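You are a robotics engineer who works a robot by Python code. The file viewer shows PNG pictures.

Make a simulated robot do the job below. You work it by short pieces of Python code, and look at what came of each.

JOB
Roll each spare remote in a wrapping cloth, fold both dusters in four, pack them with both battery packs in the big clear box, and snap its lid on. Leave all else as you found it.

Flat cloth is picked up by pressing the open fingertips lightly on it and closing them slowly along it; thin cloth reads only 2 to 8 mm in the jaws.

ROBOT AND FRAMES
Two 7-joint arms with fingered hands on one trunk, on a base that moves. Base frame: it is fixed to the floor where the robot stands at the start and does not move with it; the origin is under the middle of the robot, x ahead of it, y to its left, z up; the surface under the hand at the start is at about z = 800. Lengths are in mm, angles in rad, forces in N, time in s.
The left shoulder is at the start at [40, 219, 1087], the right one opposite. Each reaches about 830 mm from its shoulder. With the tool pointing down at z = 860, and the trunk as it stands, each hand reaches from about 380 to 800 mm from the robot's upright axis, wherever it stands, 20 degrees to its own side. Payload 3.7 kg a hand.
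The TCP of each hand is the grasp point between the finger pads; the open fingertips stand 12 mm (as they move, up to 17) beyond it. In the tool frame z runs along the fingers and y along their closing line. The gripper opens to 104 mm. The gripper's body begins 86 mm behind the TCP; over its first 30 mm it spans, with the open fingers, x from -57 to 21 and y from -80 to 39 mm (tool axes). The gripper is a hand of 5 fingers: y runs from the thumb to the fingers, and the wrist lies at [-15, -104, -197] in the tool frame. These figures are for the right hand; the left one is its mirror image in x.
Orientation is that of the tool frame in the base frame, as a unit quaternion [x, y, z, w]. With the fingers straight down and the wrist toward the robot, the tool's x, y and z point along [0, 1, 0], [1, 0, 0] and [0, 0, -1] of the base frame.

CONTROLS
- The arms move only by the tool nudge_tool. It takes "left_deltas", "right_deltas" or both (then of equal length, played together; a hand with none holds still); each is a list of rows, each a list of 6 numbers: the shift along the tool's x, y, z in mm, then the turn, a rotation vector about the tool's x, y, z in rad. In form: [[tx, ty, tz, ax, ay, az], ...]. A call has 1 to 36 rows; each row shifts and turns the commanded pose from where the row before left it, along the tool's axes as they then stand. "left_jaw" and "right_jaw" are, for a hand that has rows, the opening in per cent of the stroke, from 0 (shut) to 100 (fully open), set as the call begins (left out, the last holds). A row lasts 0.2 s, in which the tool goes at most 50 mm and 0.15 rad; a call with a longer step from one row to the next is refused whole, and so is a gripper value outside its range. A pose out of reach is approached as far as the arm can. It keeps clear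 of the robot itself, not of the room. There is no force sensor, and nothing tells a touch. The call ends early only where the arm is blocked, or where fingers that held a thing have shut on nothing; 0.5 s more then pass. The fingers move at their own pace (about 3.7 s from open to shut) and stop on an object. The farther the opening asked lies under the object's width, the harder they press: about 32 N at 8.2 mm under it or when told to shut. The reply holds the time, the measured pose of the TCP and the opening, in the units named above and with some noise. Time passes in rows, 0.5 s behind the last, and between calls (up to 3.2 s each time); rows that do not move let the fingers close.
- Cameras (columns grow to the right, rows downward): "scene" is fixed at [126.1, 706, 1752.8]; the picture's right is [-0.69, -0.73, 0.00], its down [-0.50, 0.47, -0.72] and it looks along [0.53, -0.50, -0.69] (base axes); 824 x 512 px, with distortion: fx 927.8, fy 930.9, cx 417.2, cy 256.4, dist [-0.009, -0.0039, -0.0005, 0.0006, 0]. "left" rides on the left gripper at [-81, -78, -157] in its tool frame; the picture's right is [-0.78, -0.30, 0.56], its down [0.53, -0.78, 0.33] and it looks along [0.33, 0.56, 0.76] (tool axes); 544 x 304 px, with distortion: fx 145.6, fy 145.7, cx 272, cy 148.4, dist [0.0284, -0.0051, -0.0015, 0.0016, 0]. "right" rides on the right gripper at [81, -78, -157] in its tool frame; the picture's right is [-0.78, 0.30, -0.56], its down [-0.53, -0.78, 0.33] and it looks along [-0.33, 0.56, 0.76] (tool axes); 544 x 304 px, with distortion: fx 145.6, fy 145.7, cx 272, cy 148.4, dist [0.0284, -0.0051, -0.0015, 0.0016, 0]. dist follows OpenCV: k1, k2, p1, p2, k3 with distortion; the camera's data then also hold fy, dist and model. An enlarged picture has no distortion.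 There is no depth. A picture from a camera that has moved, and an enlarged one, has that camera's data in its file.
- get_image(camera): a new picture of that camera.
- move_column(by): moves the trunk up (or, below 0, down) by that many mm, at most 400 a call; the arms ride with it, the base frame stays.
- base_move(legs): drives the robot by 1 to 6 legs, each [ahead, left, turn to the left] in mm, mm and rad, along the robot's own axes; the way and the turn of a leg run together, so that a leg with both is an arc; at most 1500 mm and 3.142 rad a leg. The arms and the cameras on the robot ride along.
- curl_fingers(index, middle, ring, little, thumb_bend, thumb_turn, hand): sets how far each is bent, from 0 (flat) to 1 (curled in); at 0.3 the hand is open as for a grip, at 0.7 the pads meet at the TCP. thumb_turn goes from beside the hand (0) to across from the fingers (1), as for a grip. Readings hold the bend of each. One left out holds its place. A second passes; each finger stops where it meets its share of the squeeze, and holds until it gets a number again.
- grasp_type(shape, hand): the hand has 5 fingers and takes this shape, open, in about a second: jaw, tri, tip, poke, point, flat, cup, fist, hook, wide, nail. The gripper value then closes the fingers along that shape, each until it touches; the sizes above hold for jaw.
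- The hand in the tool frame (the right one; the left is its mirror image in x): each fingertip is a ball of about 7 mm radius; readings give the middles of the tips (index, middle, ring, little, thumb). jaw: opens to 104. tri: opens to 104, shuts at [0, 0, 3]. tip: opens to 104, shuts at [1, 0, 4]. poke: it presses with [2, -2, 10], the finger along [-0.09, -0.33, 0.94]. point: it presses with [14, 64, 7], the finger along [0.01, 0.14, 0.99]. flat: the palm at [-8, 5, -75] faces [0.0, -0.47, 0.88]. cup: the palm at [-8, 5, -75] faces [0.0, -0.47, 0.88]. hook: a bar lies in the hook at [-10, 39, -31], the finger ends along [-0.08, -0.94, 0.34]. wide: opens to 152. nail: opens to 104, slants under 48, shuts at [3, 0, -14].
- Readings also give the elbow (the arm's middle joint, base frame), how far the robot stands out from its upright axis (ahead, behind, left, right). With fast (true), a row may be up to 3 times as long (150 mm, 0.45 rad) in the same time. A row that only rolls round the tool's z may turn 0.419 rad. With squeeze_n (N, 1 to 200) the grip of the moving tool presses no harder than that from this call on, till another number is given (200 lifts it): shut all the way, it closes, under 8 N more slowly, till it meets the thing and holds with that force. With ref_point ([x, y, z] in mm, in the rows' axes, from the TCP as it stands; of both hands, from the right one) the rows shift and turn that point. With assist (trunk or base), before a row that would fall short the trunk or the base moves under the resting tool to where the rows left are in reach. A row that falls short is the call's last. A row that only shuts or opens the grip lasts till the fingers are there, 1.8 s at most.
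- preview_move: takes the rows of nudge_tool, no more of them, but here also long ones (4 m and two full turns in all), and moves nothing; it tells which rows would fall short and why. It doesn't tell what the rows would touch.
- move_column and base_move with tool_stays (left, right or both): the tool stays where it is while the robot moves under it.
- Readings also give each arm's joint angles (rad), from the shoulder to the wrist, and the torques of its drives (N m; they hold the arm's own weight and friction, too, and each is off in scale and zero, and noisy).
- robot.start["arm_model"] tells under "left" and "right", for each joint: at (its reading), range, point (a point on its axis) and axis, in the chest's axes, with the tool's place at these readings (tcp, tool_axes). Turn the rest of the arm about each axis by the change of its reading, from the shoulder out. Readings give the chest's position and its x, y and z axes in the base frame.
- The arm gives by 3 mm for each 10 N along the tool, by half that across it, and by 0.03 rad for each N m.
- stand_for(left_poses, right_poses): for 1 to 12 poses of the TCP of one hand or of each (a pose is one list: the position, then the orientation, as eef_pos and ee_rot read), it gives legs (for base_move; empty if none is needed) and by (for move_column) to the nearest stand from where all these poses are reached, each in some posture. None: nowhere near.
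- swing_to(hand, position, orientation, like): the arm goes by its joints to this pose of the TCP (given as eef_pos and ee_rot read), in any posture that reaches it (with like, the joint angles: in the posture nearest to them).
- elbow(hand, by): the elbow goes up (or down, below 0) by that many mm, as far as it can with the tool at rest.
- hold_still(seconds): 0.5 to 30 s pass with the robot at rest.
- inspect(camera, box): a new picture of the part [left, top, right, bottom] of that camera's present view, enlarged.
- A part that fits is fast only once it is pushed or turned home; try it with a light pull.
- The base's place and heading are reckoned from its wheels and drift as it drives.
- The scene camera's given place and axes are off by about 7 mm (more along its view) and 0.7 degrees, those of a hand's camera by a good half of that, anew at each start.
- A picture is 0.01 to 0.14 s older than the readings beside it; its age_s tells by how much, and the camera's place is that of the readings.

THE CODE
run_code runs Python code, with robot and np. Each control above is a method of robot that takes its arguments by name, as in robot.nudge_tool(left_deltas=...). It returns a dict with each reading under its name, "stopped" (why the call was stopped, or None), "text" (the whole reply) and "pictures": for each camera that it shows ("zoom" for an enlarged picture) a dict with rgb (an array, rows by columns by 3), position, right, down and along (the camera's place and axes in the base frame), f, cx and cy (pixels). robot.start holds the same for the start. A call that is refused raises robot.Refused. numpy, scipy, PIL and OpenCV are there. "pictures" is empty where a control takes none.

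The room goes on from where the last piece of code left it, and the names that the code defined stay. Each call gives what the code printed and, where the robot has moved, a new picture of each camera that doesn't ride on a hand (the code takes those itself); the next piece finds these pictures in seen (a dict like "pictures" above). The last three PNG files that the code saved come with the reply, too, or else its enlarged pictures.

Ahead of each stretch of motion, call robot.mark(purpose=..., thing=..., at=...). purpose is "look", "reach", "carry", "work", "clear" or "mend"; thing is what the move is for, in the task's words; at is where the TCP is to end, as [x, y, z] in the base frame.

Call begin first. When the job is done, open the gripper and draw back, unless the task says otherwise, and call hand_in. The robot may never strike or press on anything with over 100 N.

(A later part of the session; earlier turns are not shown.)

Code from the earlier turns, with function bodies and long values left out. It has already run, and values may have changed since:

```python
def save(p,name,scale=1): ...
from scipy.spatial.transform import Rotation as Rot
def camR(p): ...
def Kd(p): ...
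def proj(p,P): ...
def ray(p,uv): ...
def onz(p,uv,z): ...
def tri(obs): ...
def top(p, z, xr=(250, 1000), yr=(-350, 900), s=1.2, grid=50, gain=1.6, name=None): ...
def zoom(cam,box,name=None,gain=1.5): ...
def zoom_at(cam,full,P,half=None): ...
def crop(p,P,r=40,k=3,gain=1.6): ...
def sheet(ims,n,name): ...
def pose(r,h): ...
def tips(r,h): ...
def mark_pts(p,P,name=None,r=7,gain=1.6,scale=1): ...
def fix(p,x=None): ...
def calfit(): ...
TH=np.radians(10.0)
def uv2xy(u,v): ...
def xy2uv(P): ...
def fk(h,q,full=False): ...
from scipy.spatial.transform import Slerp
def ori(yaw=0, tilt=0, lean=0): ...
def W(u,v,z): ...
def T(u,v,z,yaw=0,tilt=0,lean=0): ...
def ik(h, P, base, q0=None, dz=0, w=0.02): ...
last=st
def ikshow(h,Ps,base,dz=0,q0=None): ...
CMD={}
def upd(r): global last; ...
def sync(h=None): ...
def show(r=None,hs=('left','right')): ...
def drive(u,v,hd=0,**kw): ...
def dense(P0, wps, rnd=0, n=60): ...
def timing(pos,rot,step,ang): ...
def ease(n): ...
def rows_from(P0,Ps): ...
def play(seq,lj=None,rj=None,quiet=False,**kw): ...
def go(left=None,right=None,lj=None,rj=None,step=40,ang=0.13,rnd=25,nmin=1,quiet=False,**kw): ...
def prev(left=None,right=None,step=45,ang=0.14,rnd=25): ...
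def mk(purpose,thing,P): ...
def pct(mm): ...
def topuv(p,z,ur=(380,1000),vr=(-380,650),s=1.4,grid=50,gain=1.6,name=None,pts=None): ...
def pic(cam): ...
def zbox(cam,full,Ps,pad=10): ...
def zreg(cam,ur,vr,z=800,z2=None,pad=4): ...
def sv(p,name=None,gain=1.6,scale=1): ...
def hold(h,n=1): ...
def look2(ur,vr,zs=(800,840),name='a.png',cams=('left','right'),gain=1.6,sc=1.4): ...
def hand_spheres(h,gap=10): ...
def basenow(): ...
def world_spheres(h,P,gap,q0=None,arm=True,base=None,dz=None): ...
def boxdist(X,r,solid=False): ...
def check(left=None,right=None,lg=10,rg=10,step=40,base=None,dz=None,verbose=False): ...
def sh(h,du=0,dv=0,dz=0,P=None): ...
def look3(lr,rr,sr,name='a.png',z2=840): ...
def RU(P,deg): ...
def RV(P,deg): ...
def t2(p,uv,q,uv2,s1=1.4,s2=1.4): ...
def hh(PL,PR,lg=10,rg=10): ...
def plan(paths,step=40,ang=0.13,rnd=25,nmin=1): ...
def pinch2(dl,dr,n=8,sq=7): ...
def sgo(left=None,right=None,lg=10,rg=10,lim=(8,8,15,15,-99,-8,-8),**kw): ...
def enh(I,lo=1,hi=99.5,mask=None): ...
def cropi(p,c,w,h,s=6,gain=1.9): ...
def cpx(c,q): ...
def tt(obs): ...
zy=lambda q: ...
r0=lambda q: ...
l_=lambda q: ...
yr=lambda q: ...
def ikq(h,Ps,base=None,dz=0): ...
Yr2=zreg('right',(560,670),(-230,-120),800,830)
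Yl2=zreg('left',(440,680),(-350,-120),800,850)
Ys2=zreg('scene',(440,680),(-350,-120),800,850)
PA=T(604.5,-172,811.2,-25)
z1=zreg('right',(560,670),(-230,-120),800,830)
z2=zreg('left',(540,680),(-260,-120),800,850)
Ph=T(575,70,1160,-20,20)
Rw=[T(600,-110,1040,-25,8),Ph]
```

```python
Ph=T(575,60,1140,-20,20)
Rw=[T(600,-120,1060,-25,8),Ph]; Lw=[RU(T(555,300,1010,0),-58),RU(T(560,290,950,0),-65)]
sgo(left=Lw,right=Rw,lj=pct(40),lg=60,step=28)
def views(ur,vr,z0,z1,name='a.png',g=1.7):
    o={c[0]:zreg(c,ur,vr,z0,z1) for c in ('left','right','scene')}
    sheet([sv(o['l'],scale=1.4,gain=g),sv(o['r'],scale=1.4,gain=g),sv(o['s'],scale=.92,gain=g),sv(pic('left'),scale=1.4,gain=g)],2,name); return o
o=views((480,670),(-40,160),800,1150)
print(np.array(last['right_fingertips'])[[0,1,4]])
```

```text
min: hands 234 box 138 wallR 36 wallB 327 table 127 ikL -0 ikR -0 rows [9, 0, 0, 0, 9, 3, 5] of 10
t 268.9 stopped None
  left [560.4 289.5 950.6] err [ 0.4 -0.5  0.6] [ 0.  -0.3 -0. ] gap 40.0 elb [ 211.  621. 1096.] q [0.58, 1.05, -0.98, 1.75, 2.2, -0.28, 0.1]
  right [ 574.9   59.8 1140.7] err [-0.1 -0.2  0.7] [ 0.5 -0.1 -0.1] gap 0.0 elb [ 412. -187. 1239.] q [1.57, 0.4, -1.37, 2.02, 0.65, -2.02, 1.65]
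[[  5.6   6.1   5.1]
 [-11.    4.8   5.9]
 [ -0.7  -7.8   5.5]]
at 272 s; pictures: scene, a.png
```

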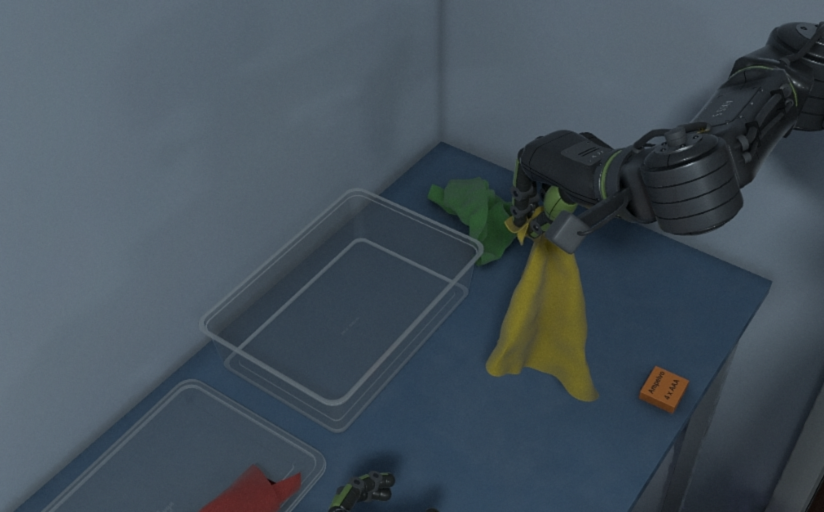

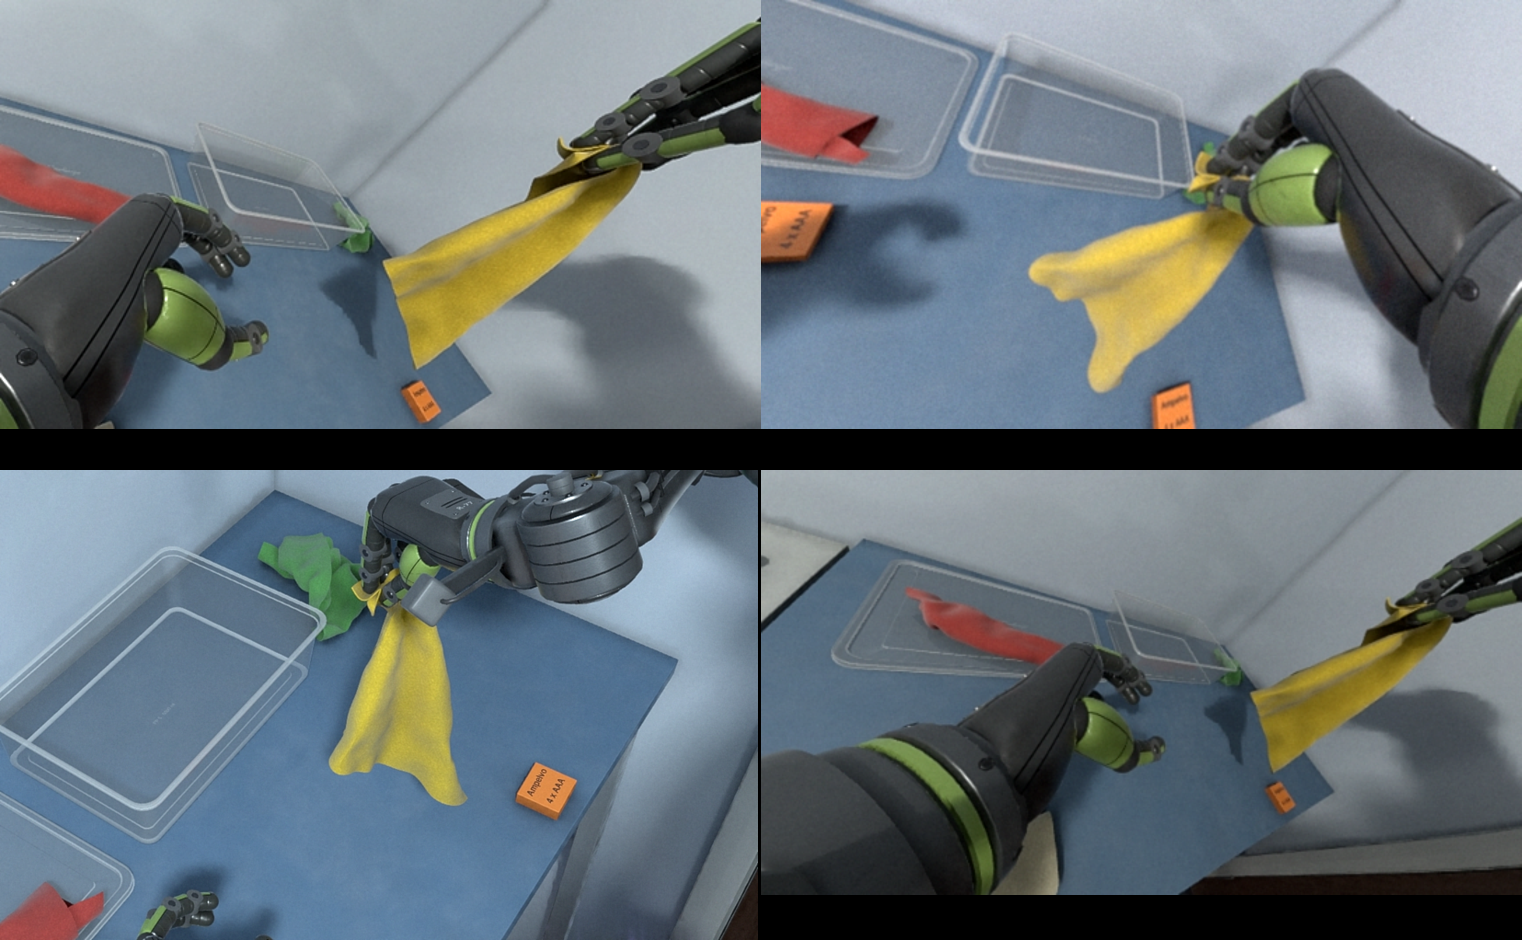

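```python
def ymask(a,col='y'):
    a=np.asarray(a).astype(float); r_,g_,b_=a[...,0],a[...,1],a[...,2]
    return ((r_>b_*1.5)&(g_>b_*1.35)&(r_<g_*1.45)&(r_>g_*.85)&(r_>25)) if col=='y' else ((g_>r_*1.3)&(g_>b_*1.25)&(g_>20))
Zl=zoom('left',[335,85,490,225]); Zr=zoom('right',[140,110,300,260]); Zs=fix(zoom('scene',[440,200,660,420]))
sheet([sv(Zl,scale=1.5,gain=2),sv(Zr,scale=1.5,gain=1.7)],2,'a.png'); sv(Zs,'b.png',scale=1.5,gain=1.7)
print(Zl['rgb'].shape,Zr['rgb'].shape,Zs['rgb'].shape,xy2uv(Zl['position']),xy2uv(Zr['position']))
```

```text
(307, 544, 3) (307, 544, 3) (511, 824, 3) [ 483.03297862  398.47594854 1090.1       ] [ 483.54996778  180.27115317 1261.8       ]
at 272 s; pictures: a.png, b.png
```

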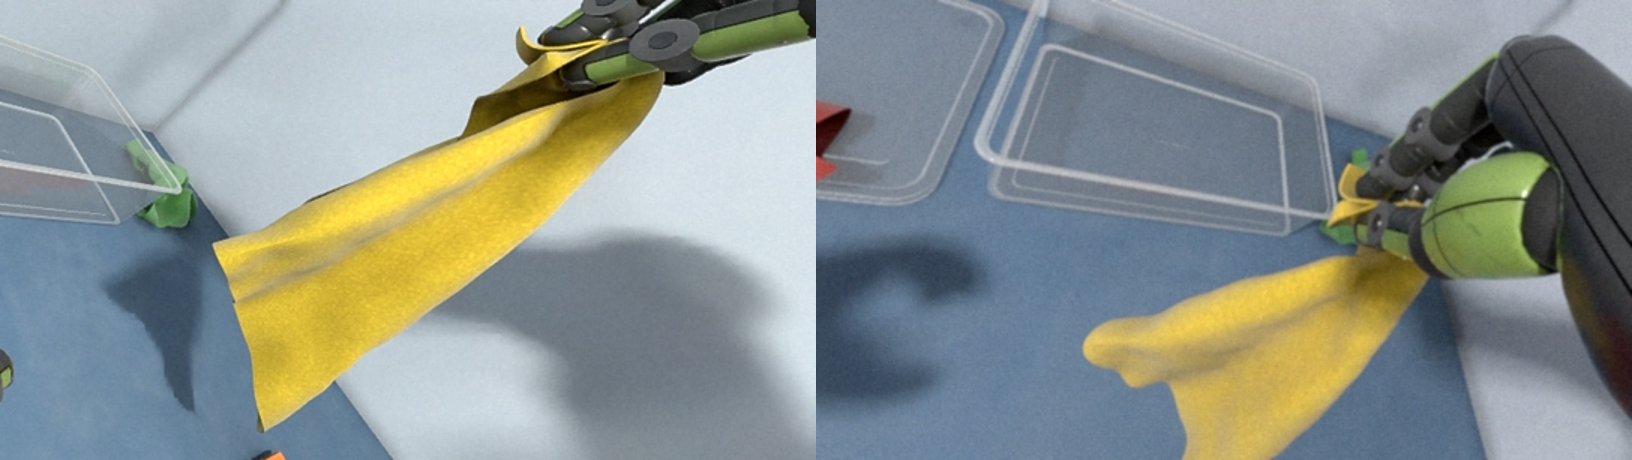

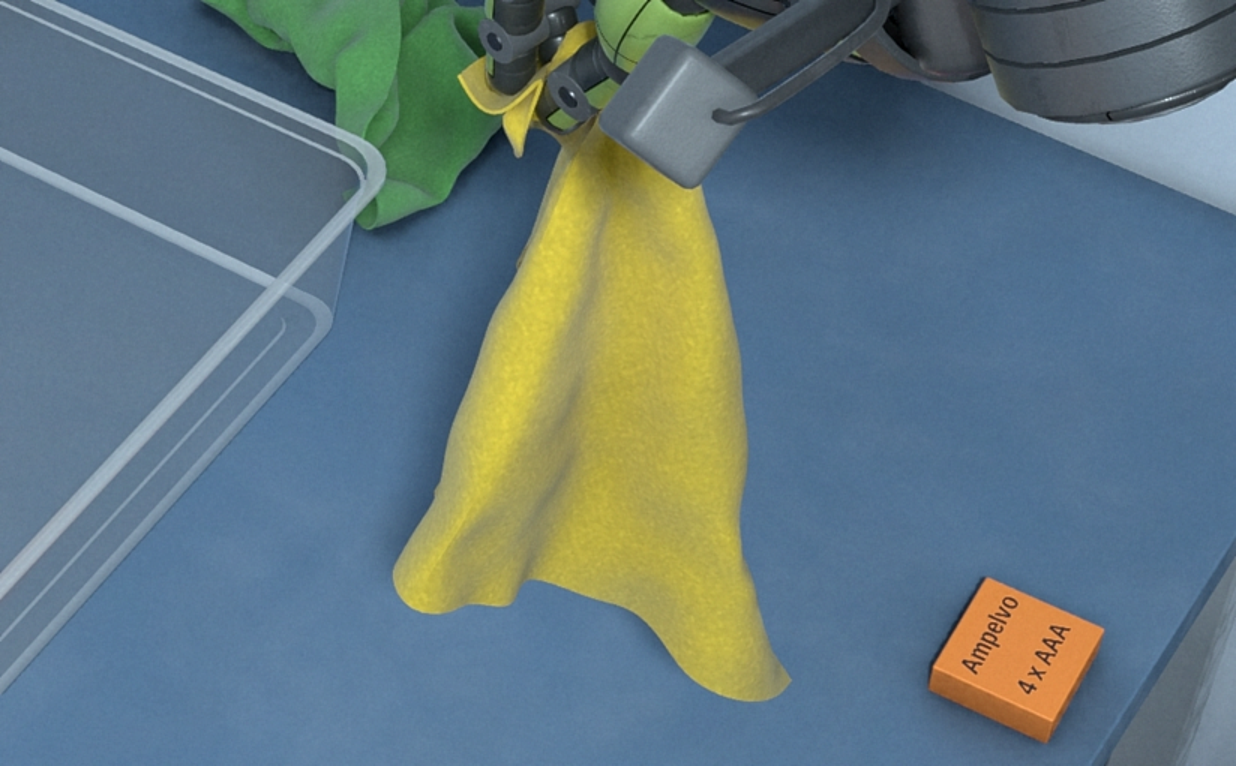

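```python
def epi(p,q_,other,zs=(800,1150),s=1.5):
    X=np.array([onz(p,np.array([q_])/s,z)[0] for z in np.linspace(*zs,8)]); return np.c_[np.linspace(*zs,8),proj(other,X)*s].round(0).tolist()
print('C',t2(Zl,(262,431),Zs,(791,681),1.5,1.5))
print('flute',t2(Zl,(214,243),Zs,(395,580),1.5,1.5),t2(Zl,(214,243),Zr,(1085-816,345),1.5,1.5))
print('kink',t2(Zl,(236,303),Zs,(513,605),1.5,1.5),t2(Zl,(236,303),Zr,(1135-816,386),1.5,1.5))
print('tip',t2(Zl,(522,28),Zs,(460,76),1.5,1.5),'ear',t2(Zl,(477,100),Zs,(519,156),1.5,1.5))
print('edge bump',t2(Zl,(330,190),Zs,(437,490),1.5,1.5))
ikq('right',[T(575,60,1140,15,20),T(575,60,1140,50,20),T(575,60,1140,70,10)],dz=146)
```

```text
C (array([488.,  13., 878.]), np.float64(0.1))
flute (array([578., 123., 975.]), np.float64(0.1)) (array([571., 128., 977.]), np.float64(5.0))
kink (array([552.,  93., 953.]), np.float64(0.5)) (array([551.,  93., 953.]), np.float64(0.0))
tip (array([ 599.,   63., 1127.]), np.float64(3.0)) ear (array([ 585.,   53., 1096.]), np.float64(1.5))
edge bump (array([ 562.,  131., 1037.]), np.float64(1.3))
[ 575.   60. 1140.] err 0.0 [1.51, 0.7, -1.3, 2.14, 0.75, -1.38, 1.17] elb [ 364. -278. 1224.] wr [ 419.    3. 1290.]
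[ 575.   60. 1140.] err 0.0 [1.37, 0.83, -1.12, 1.95, 1.33, -0.93, 0.25] elb [ 332. -312. 1196.] wr [ 480.  -77. 1290.]
[ 575.   60. 1140.] err 0.0 [1.4, 0.68, -1.06, 1.66, 1.7, -1.2, -0.3] elb [ 364. -276. 1200.] wr [ 542.  -74. 1316.]
at 272 s; pictures: none, as the robot has not moved
```

```python
Ph=T(580,105,1135,55,8)
mk('work','yellow duster',Ph)
sgo(right=[Ph],lg=40,step=25,ang=.11,lim=(8,8,25,15,-99,-8,-8))
o=views((500,680),(20,210),850,1140)
```

```text
min: hands 230 box 155 wallR 54 wallB 331 table 127 ikL -0 ikR -0 rows [11, 0, 8, 11, 0, 0, 9] of 12
t 274.8 stopped None
  right [ 579.2  105.4 1135.8] err [-0.8  0.4  0.8] [-0.1  0.3 -0.2] gap 0.0 elb [ 378. -257. 1228.] q [1.52, 0.64, -1.23, 1.77, 1.46, -1.1, 0.18]
at 277 s; pictures: scene, a.png
```

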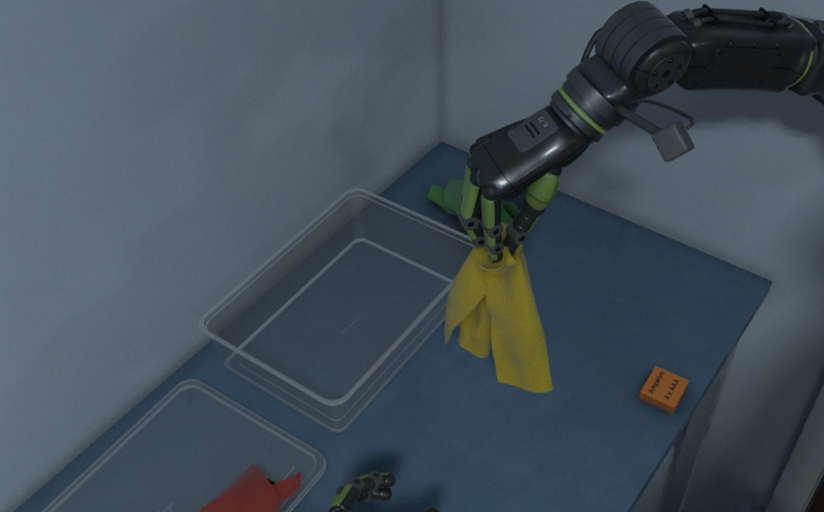

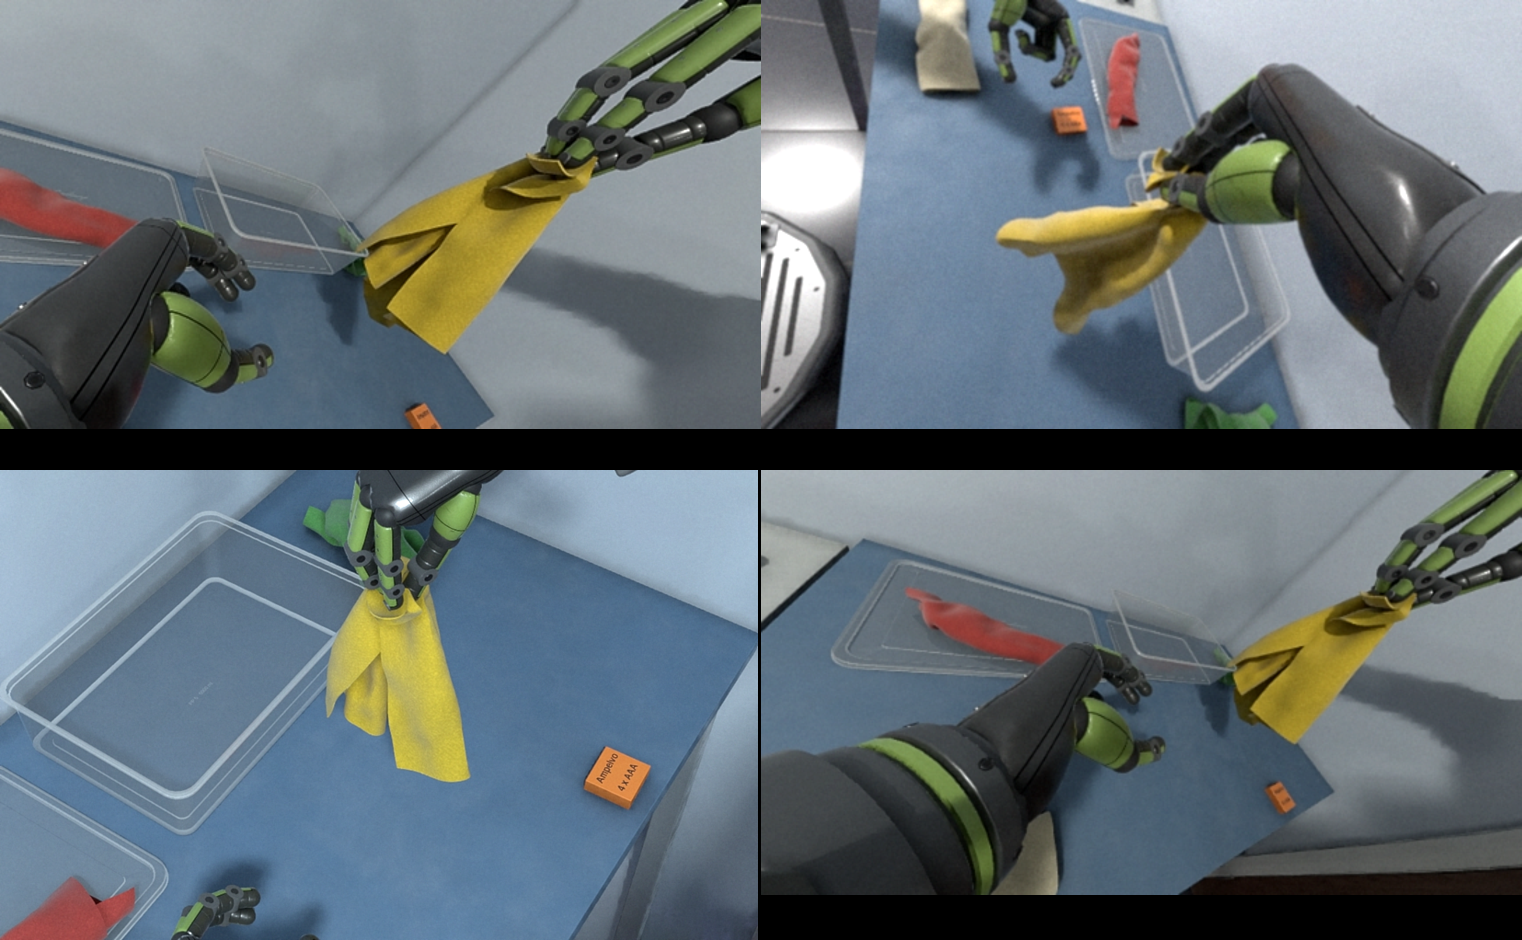

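```python
Zl=zoom('left',[325,80,480,210]); Zr=zoom('right',[110,110,290,240]); Zs=fix(zoom('scene',[420,215,580,405]))
sheet([sv(Zl,scale=2,gain=2.2),sv(Zr,scale=2,gain=1.7)],1,'a.png'); sv(Zs,'b.png',scale=1.5,gain=1.7)
```

```text
at 277 s; pictures: a.png, b.png
```

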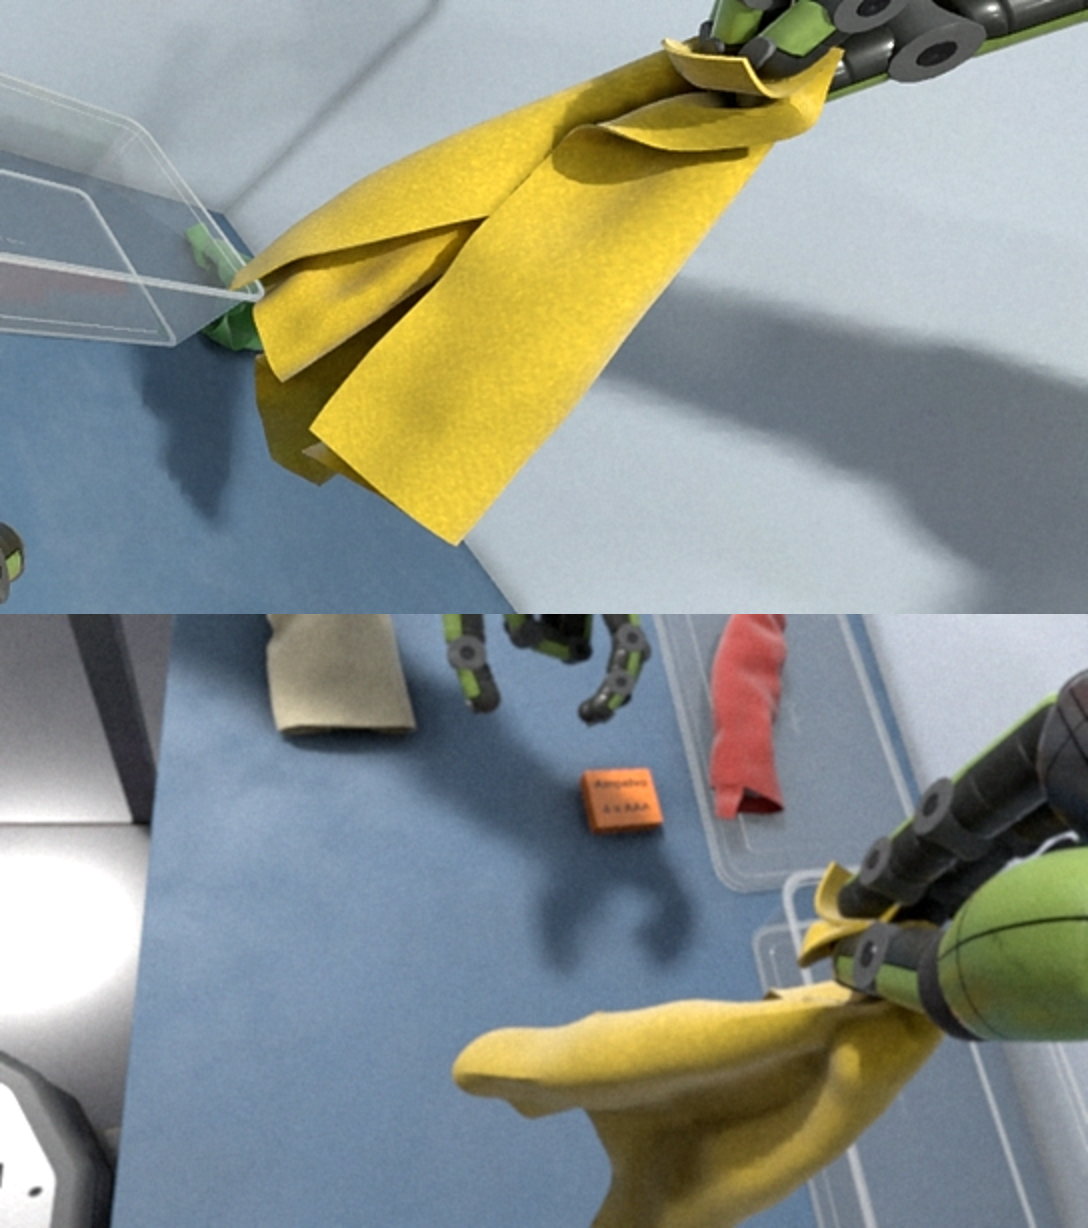

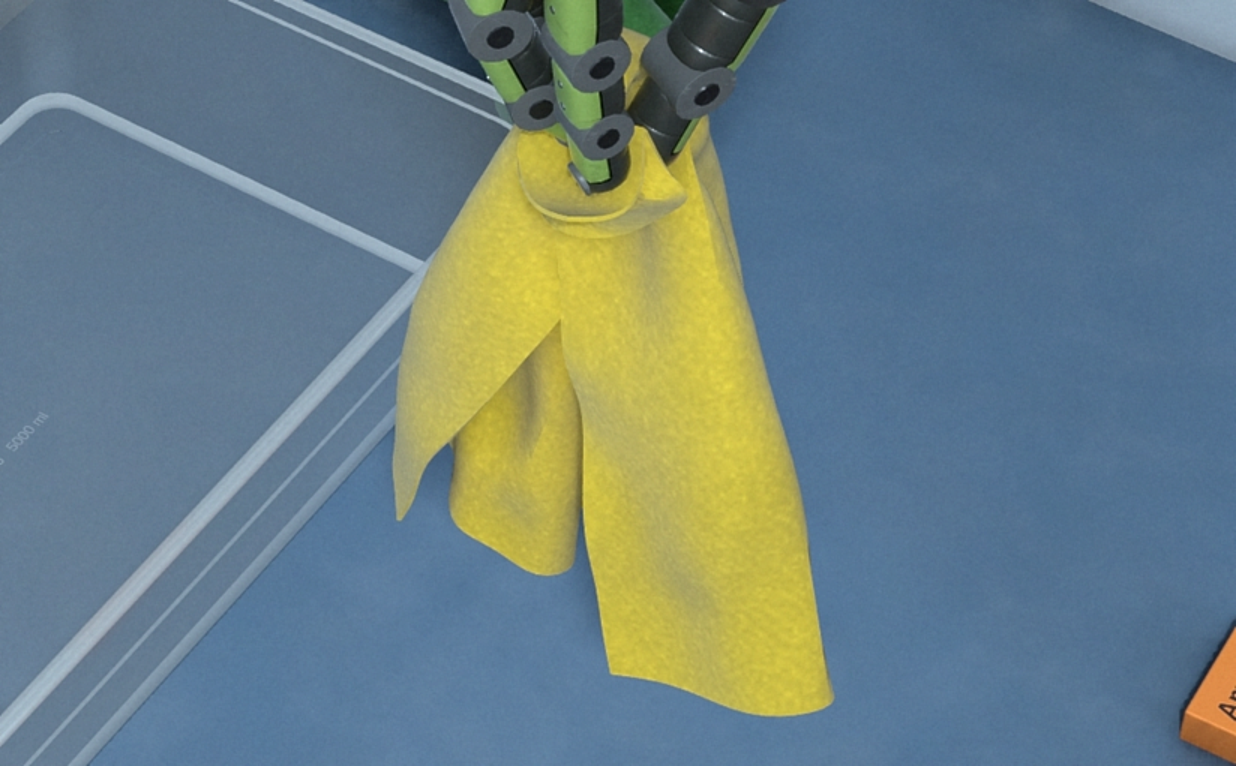

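```python
for nm,a,b in [('D',(309,429),(611,673)),('foot',(458,545),(833,702)),('B',(230,289),(399,520)),('cross',(488,217),(560,320)),('innerfold',(283,380),(560,573)),('innerfold2',(254,308),(452,515)),('edge',(440,282),(580,400)),('edge2',(370,352),(586,530))]:
    print(nm,t2(Zl,a,Zs,b,2,1.5))
print('foot',t2(Zl,(458,545),Zr,(455,1075-614),2,2),'kink',t2(Zl,(303,452),Zr,(527,1116-614),2,2),'D',t2(Zl,(309,429),Zr,(598,1013-614),2,2))
print('C',[xy2uv(onz(Zl,np.array([(320,485)])/2,z)[0]).round(0).tolist() for z in (870,890)])
Dp=tri([(Zl,np.array((309,429))/2),(Zs,np.array((611,673))/1.5)])[0]
sheet([mark_pts(Zr,np.array([Dp]),scale=2,r=3),topuv(Zr,955,(480,680),(0,200),s=3,grid=20)],2,'a.png')
```

```text
D (array([561., 123., 961.]), np.float64(0.8))
foot (array([505., 106., 975.]), np.float64(0.2))
B (array([636., 113., 963.]), np.float64(1.7))
cross (array([ 598.,   95., 1050.]), np.float64(2.2))
innerfold (array([594.,  95., 951.]), np.float64(2.0))
innerfold2 (array([626., 103., 963.]), np.float64(1.4))
edge (array([ 590.,   95., 1025.]), np.float64(3.0))
edge2 (array([578., 108., 993.]), np.float64(2.4))
foot (array([505., 108., 975.]), np.float64(0.2)) kink (array([549.,  92., 937.]), np.float64(12.9)) D (array([561., 123., 961.]), np.float64(0.8))
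C [[575.0, -41.0, 870.0], [567.0, -1.0, 890.0]]
at 277 s; pictures: none, as the robot has not moved
```

```python
def PYZ(p,y,z):
    z=np.array(z,float); z/=np.linalg.norm(z); y=np.array(y,float); y-=z*(y@z); y/=np.linalg.norm(y); x=np.cross(y,z)
    return (W(*p),Rot.from_euler('z',TH)*Rot.from_matrix(np.c_[x,y,z]))
def along(P,dx=0,dy=0,dz=0): return (P[0]+P[1].apply([dx,dy,dz]),P[1])
Pc=PYZ((556,116,974),(0.66,-0.66,-0.33),(-0.72,-0.68,-0.10))
Pc=along(Pc,dz=-3)
print((CMD['left'][1].inv()*Pc[1]).magnitude())
ikq('left',[along(Pc,dz=-70),along(Pc,dz=-35),Pc],dz=146)
check(left=[along(Pc,dz=-70),Pc],lg=26); prev(left=[along(Pc,dz=-70),Pc])
print([xy2uv(Pc[0]+Pc[1].apply(t)).round(0).tolist() for t in ([-8,20,4],[9,20,4],[0,-21,3])])
```

```text
0.8545218553938445
[609. 166. 981.] err 0.0 [1.14, 0.16, -1.03, 0.3, 2.28, -1.57, -0.07] elb [ 400.  384. 1112.] wr [ 679.  374. 1022.]
[583. 142. 978.] err 0.0 [1.02, 0.29, -1.03, 0.71, 2.28, -1.39, 0.08] elb [ 377.  425. 1082.] wr [ 654.  350. 1018.]
[558. 118. 974.] err 0.0 [0.95, 0.34, -1.04, 0.92, 2.26, -1.27, 0.16] elb [ 363.  440. 1066.] wr [ 628.  327. 1015.]
min: hands 115 box 68 wallR 60 wallB 264 table 118 ikL -0 ikR -0 rows [9, 6, 0, 7, 9, 6, 0] of 10
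9 rows: every row is in reach
left fingertips at the last pose, as now bent (base frame): [[550.0, 192.0, 975.0], [546.0, 197.0, 959.0], [551.0, 267.0, 960.0], [552.0, 275.0, 950.0], [506.0, 225.0, 985.0]]
[[570.0, 100.0, 975.0], [567.0, 105.0, 959.0], [542.0, 130.0, 981.0]]
at 277 s; pictures: scene
```

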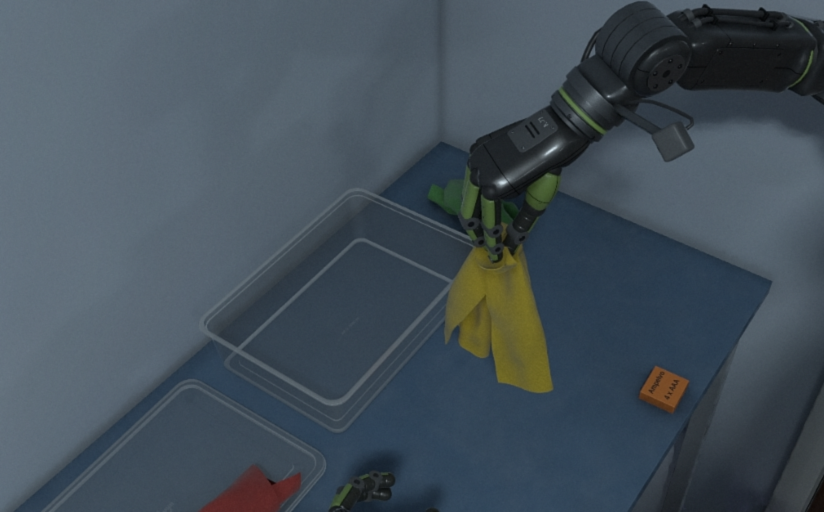

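```python
mk('reach','yellow duster, second corner',Pc)
Pm=along(Pc,dz=-32); Pm0=(along(Pc,dz=-48)[0]+W(-4,22,0),Pm[1])
sgo(left=[Pm0,Pm],lj=pct(27),lg=30,step=28,ang=.12)
Zl=zreg('left',(510,620),(80,170),940,1010); Zs=zreg('scene',(510,640),(70,170),940,1030); Zr=zreg('right',(510,620),(80,170),940,1010)
tp=np.array([Pc[0]+Pc[1].apply(t) for t in ([-8,20,4],[9,20,4],[0,-21,3])])
sheet([mark_pts(Zl,tp,scale=1,gain=2).resize((816,460)),mark_pts(Zr,tp,scale=1).resize((816,460)),mark_pts(Zs,tp)],2,'a.png')
```

```text
min: hands 137 box 77 wallR 60 wallB 269 table 121 ikL -0 ikR -0 rows [8, 7, 0, 7, 8, 6, 0] of 9
t 280.1 stopped None
  left [581.6 139.  978.4] err [ 0.3 -0.9  0.9] [ 0.1 -0.3  0.3] gap 25.9 elb [ 376.  438. 1083.] q [1.03, 0.32, -1.1, 0.78, 2.34, -1.33, 0.09]
at 280 s; pictures: scene, a.png
```

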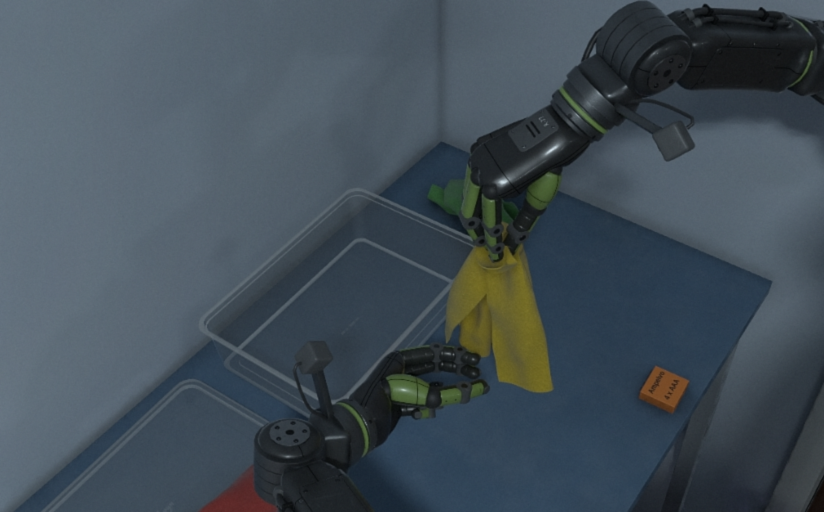

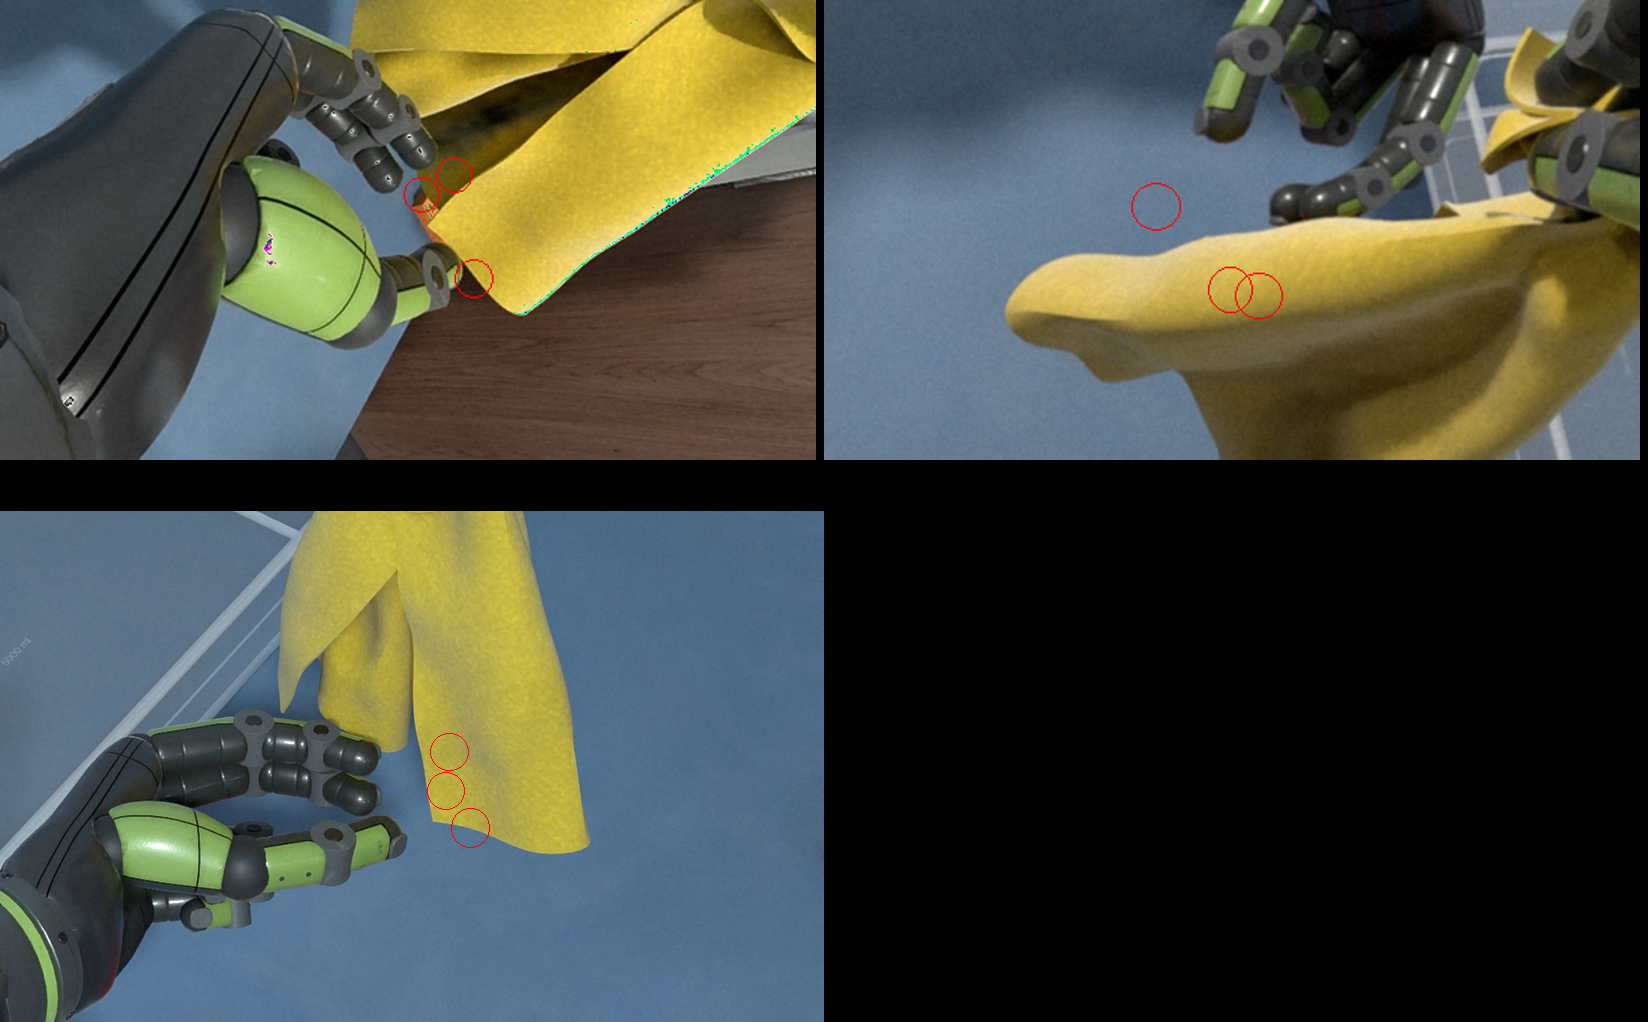

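```python
print(t2(Zl,(430,224),Zs,(433,821-511),1.5,1))
Pc2=along(Pc,dx=-3,dz=5)
sgo(left=[Pc2],lg=26,step=12)
pinch2((0,0,0),None,n=4,sq=7)
Zl=zreg('left',(510,620),(80,170),940,1010); Zs=zreg('scene',(510,640),(70,170),940,1030); Zr=zreg('right',(510,620),(80,170),940,1010)
sheet([sv(Zl,scale=1.5,gain=1.9),sv(Zr,scale=1.5),sv(Zs)],2,'a.png')
```

```text
(array([561., 122., 967.]), np.float64(2.5))
min: hands 110 box 101 wallR 61 wallB 299 table 120 ikL -0 ikR -0 rows [0, 0, 0, 0, 0, 0, 0] of 1
t 281.8 stopped None
  left [555.  112.8 978.4] err [-0.  -0.9  1.8] [-0.  -0.2  0.3] gap 25.9 elb [ 364.  454. 1074.] q [0.99, 0.37, -1.15, 0.98, 2.35, -1.19, 0.16]
t 284.7 stopped None
  left [555.2 112.9 978.5] err [ 0.2 -0.8  1.9] [-0.  -0.3  0.3] gap 0.0 elb [ 364.  454. 1074.] q [0.99, 0.37, -1.15, 0.98, 2.35, -1.19, 0.15]
left sep [10.9  9.5] [[-9.1, 3.4, 3.7], [8.9, 2.0, 5.2], [-0.3, -7.5, 4.0]]
at 289 s; pictures: scene, a.png
```

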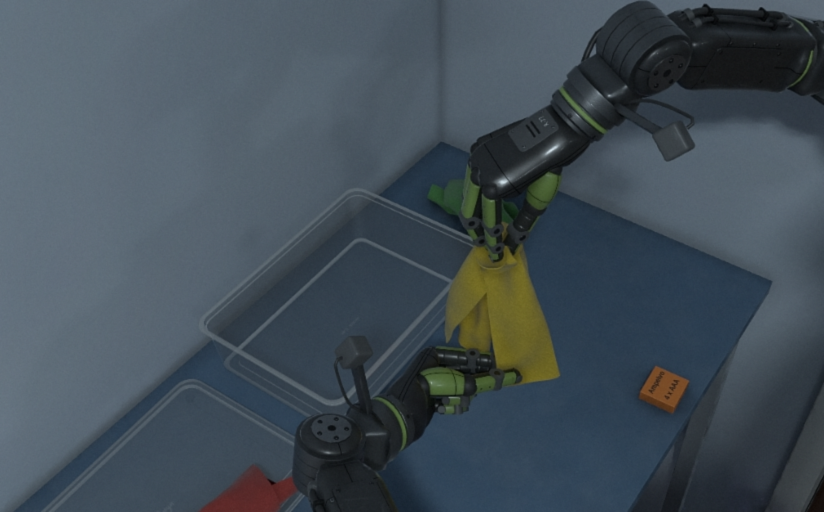

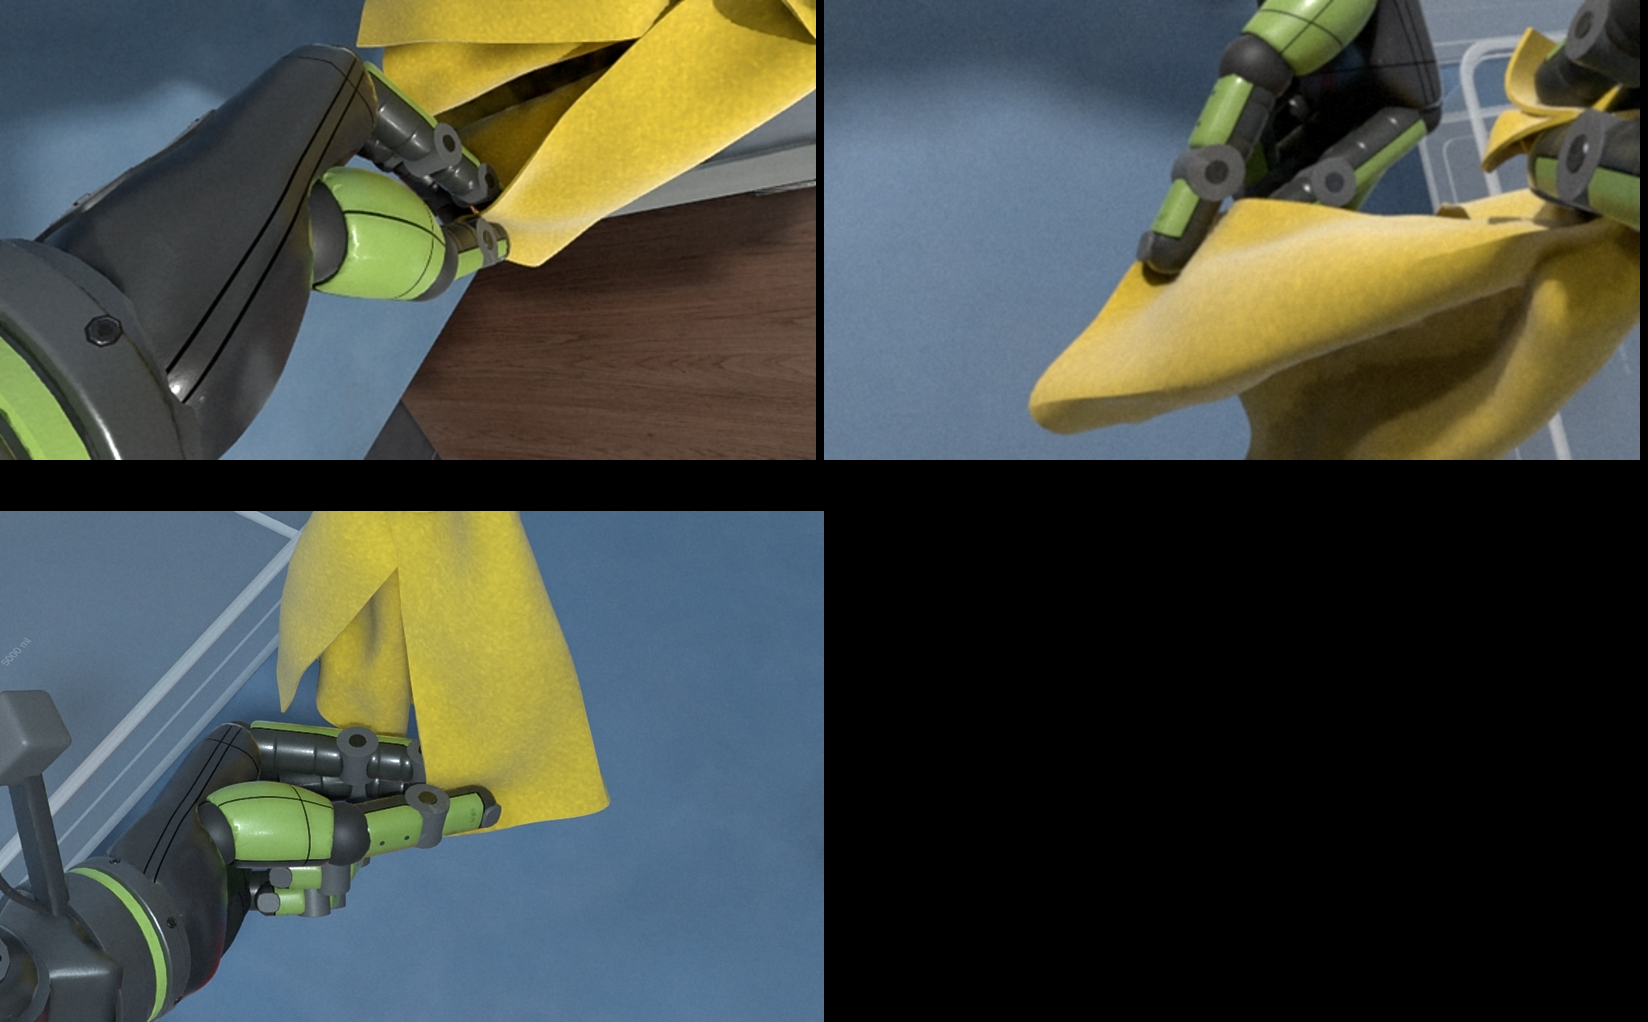

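```python
def mid(A,B,t=.5,p=None):
    return (A[0]*(1-t)+B[0]*t if p is None else W(*p),Slerp([0,1],Rot.concatenate([A[1],B[1]]))(t))
PL=RU(T(560,255,1075,0),-20); PR=RU(T(560,92,1075,-5),20)
Lw=[mid(CMD['left'],PL,.33,(553,182,985)),mid(CMD['left'],PL,.66,(555,232,1018)),PL]
Rw=[mid(CMD['right'],PR,.33),mid(CMD['right'],PR,.66),PR]
print([round(np.linalg.norm(a[0]-b[0])) for a,b in zip(Lw,Rw)])
mk('work','yellow duster',PL)
sgo(left=Lw,right=Rw,step=22,ang=.11)
o=views((500,640),(20,320),820,1090)
for h in ('left','right'): print(np.array(last[h+'_fingertips'])[[0,1,4]].tolist())
```

```text
[155, 157, 163]
min: hands 68 box 105 wallR 50 wallB 306 table 126 ikL -0 ikR -0 rows [11, 0, 5, 0, 0, 6, 2] of 12
t 293.4 stopped None
  left [ 559.7  254.7 1075.1] err [-0.3 -0.3  0.1] [ 0.1 -0.3  0. ] gap 0.0 elb [ 315.  594. 1228.] q [1.53, 0.92, -1.44, 2.08, 1.09, -1.13, 1.36]
  right [ 559.9   91.8 1075.4] err [-0.1 -0.2  0.4] [ 0.  -0.3 -0.1] gap 0.0 elb [ 376. -258. 1200.] q [1.43, 0.64, -1.31, 2.03, 0.96, -1.4, 1.56]
[[-9.1, 3.4, 3.7], [9.0, 1.9, 3.8], [-0.3, -7.5, 4.0]]
[[5.6, 6.1, 5.1], [-11.0, 4.8, 5.9], [0.0, -9.1, 4.9]]
at 294 s; pictures: scene, a.png
```

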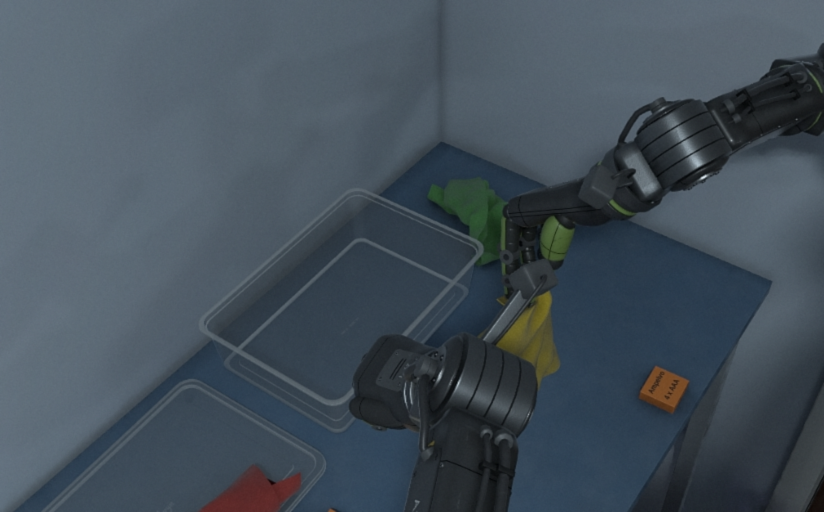

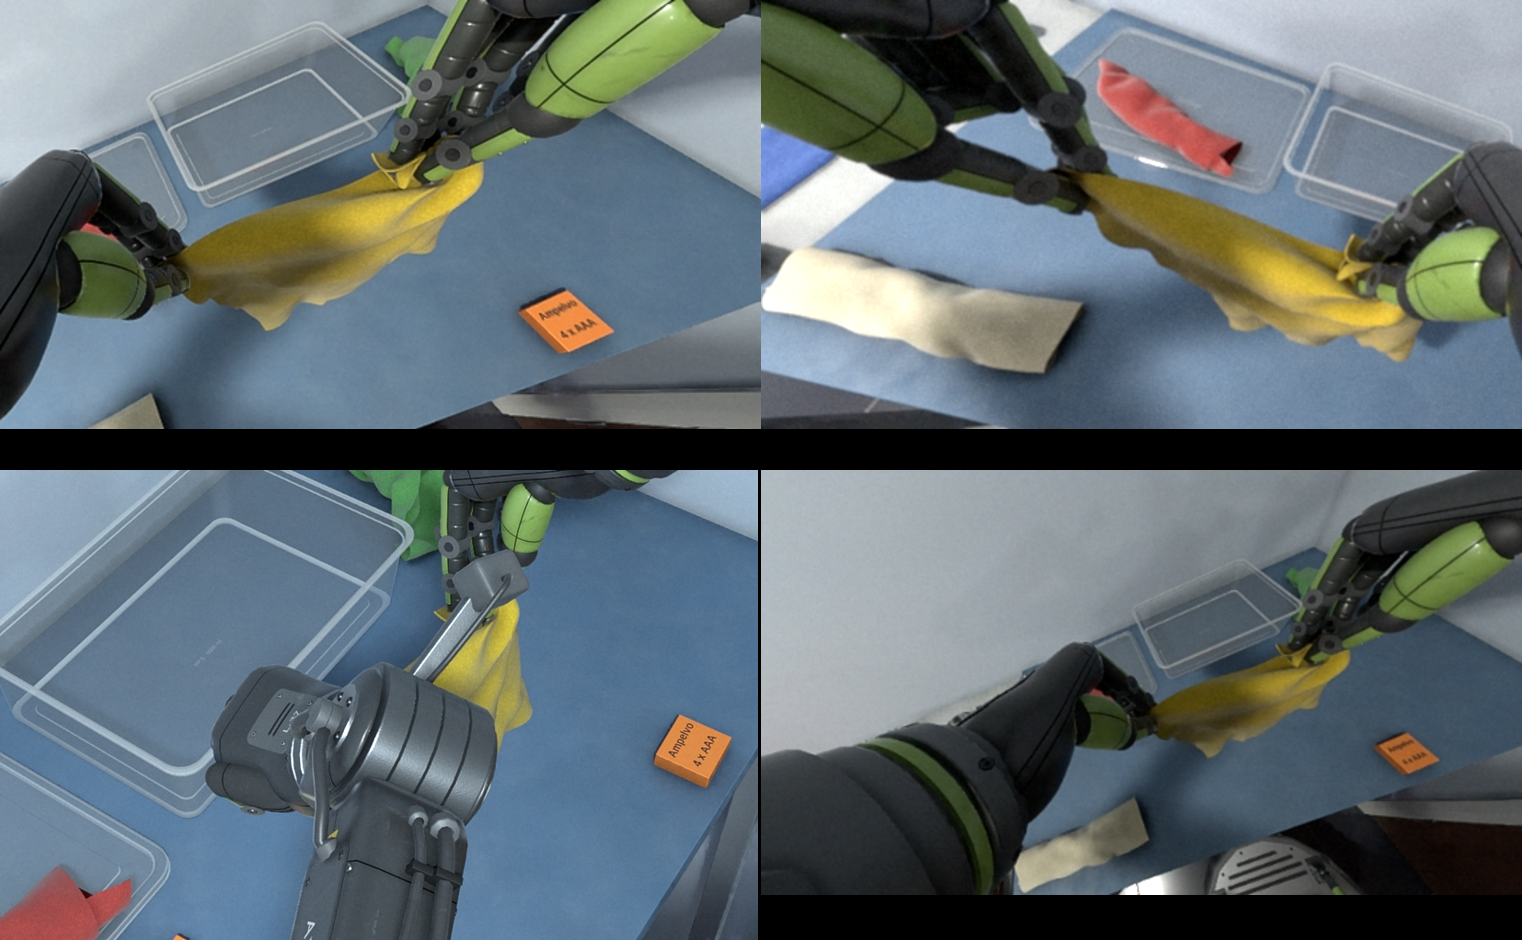

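```python
Zl=zoom('left',[290,150,425,225]); Zr=zoom('right',[135,150,275,235])
sheet([sv(Zl,scale=2.4,gain=1.9),sv(Zr,scale=2.4,gain=1.7)],1,'a.png')
print(xy2uv(Zl['position']),xy2uv(Zr['position']))
```

```text
[ 482.9228489  232.574659  1250.6      ] [ 489.66965839  121.1096844  1253.        ]
at 294 s; pictures: a.png
```

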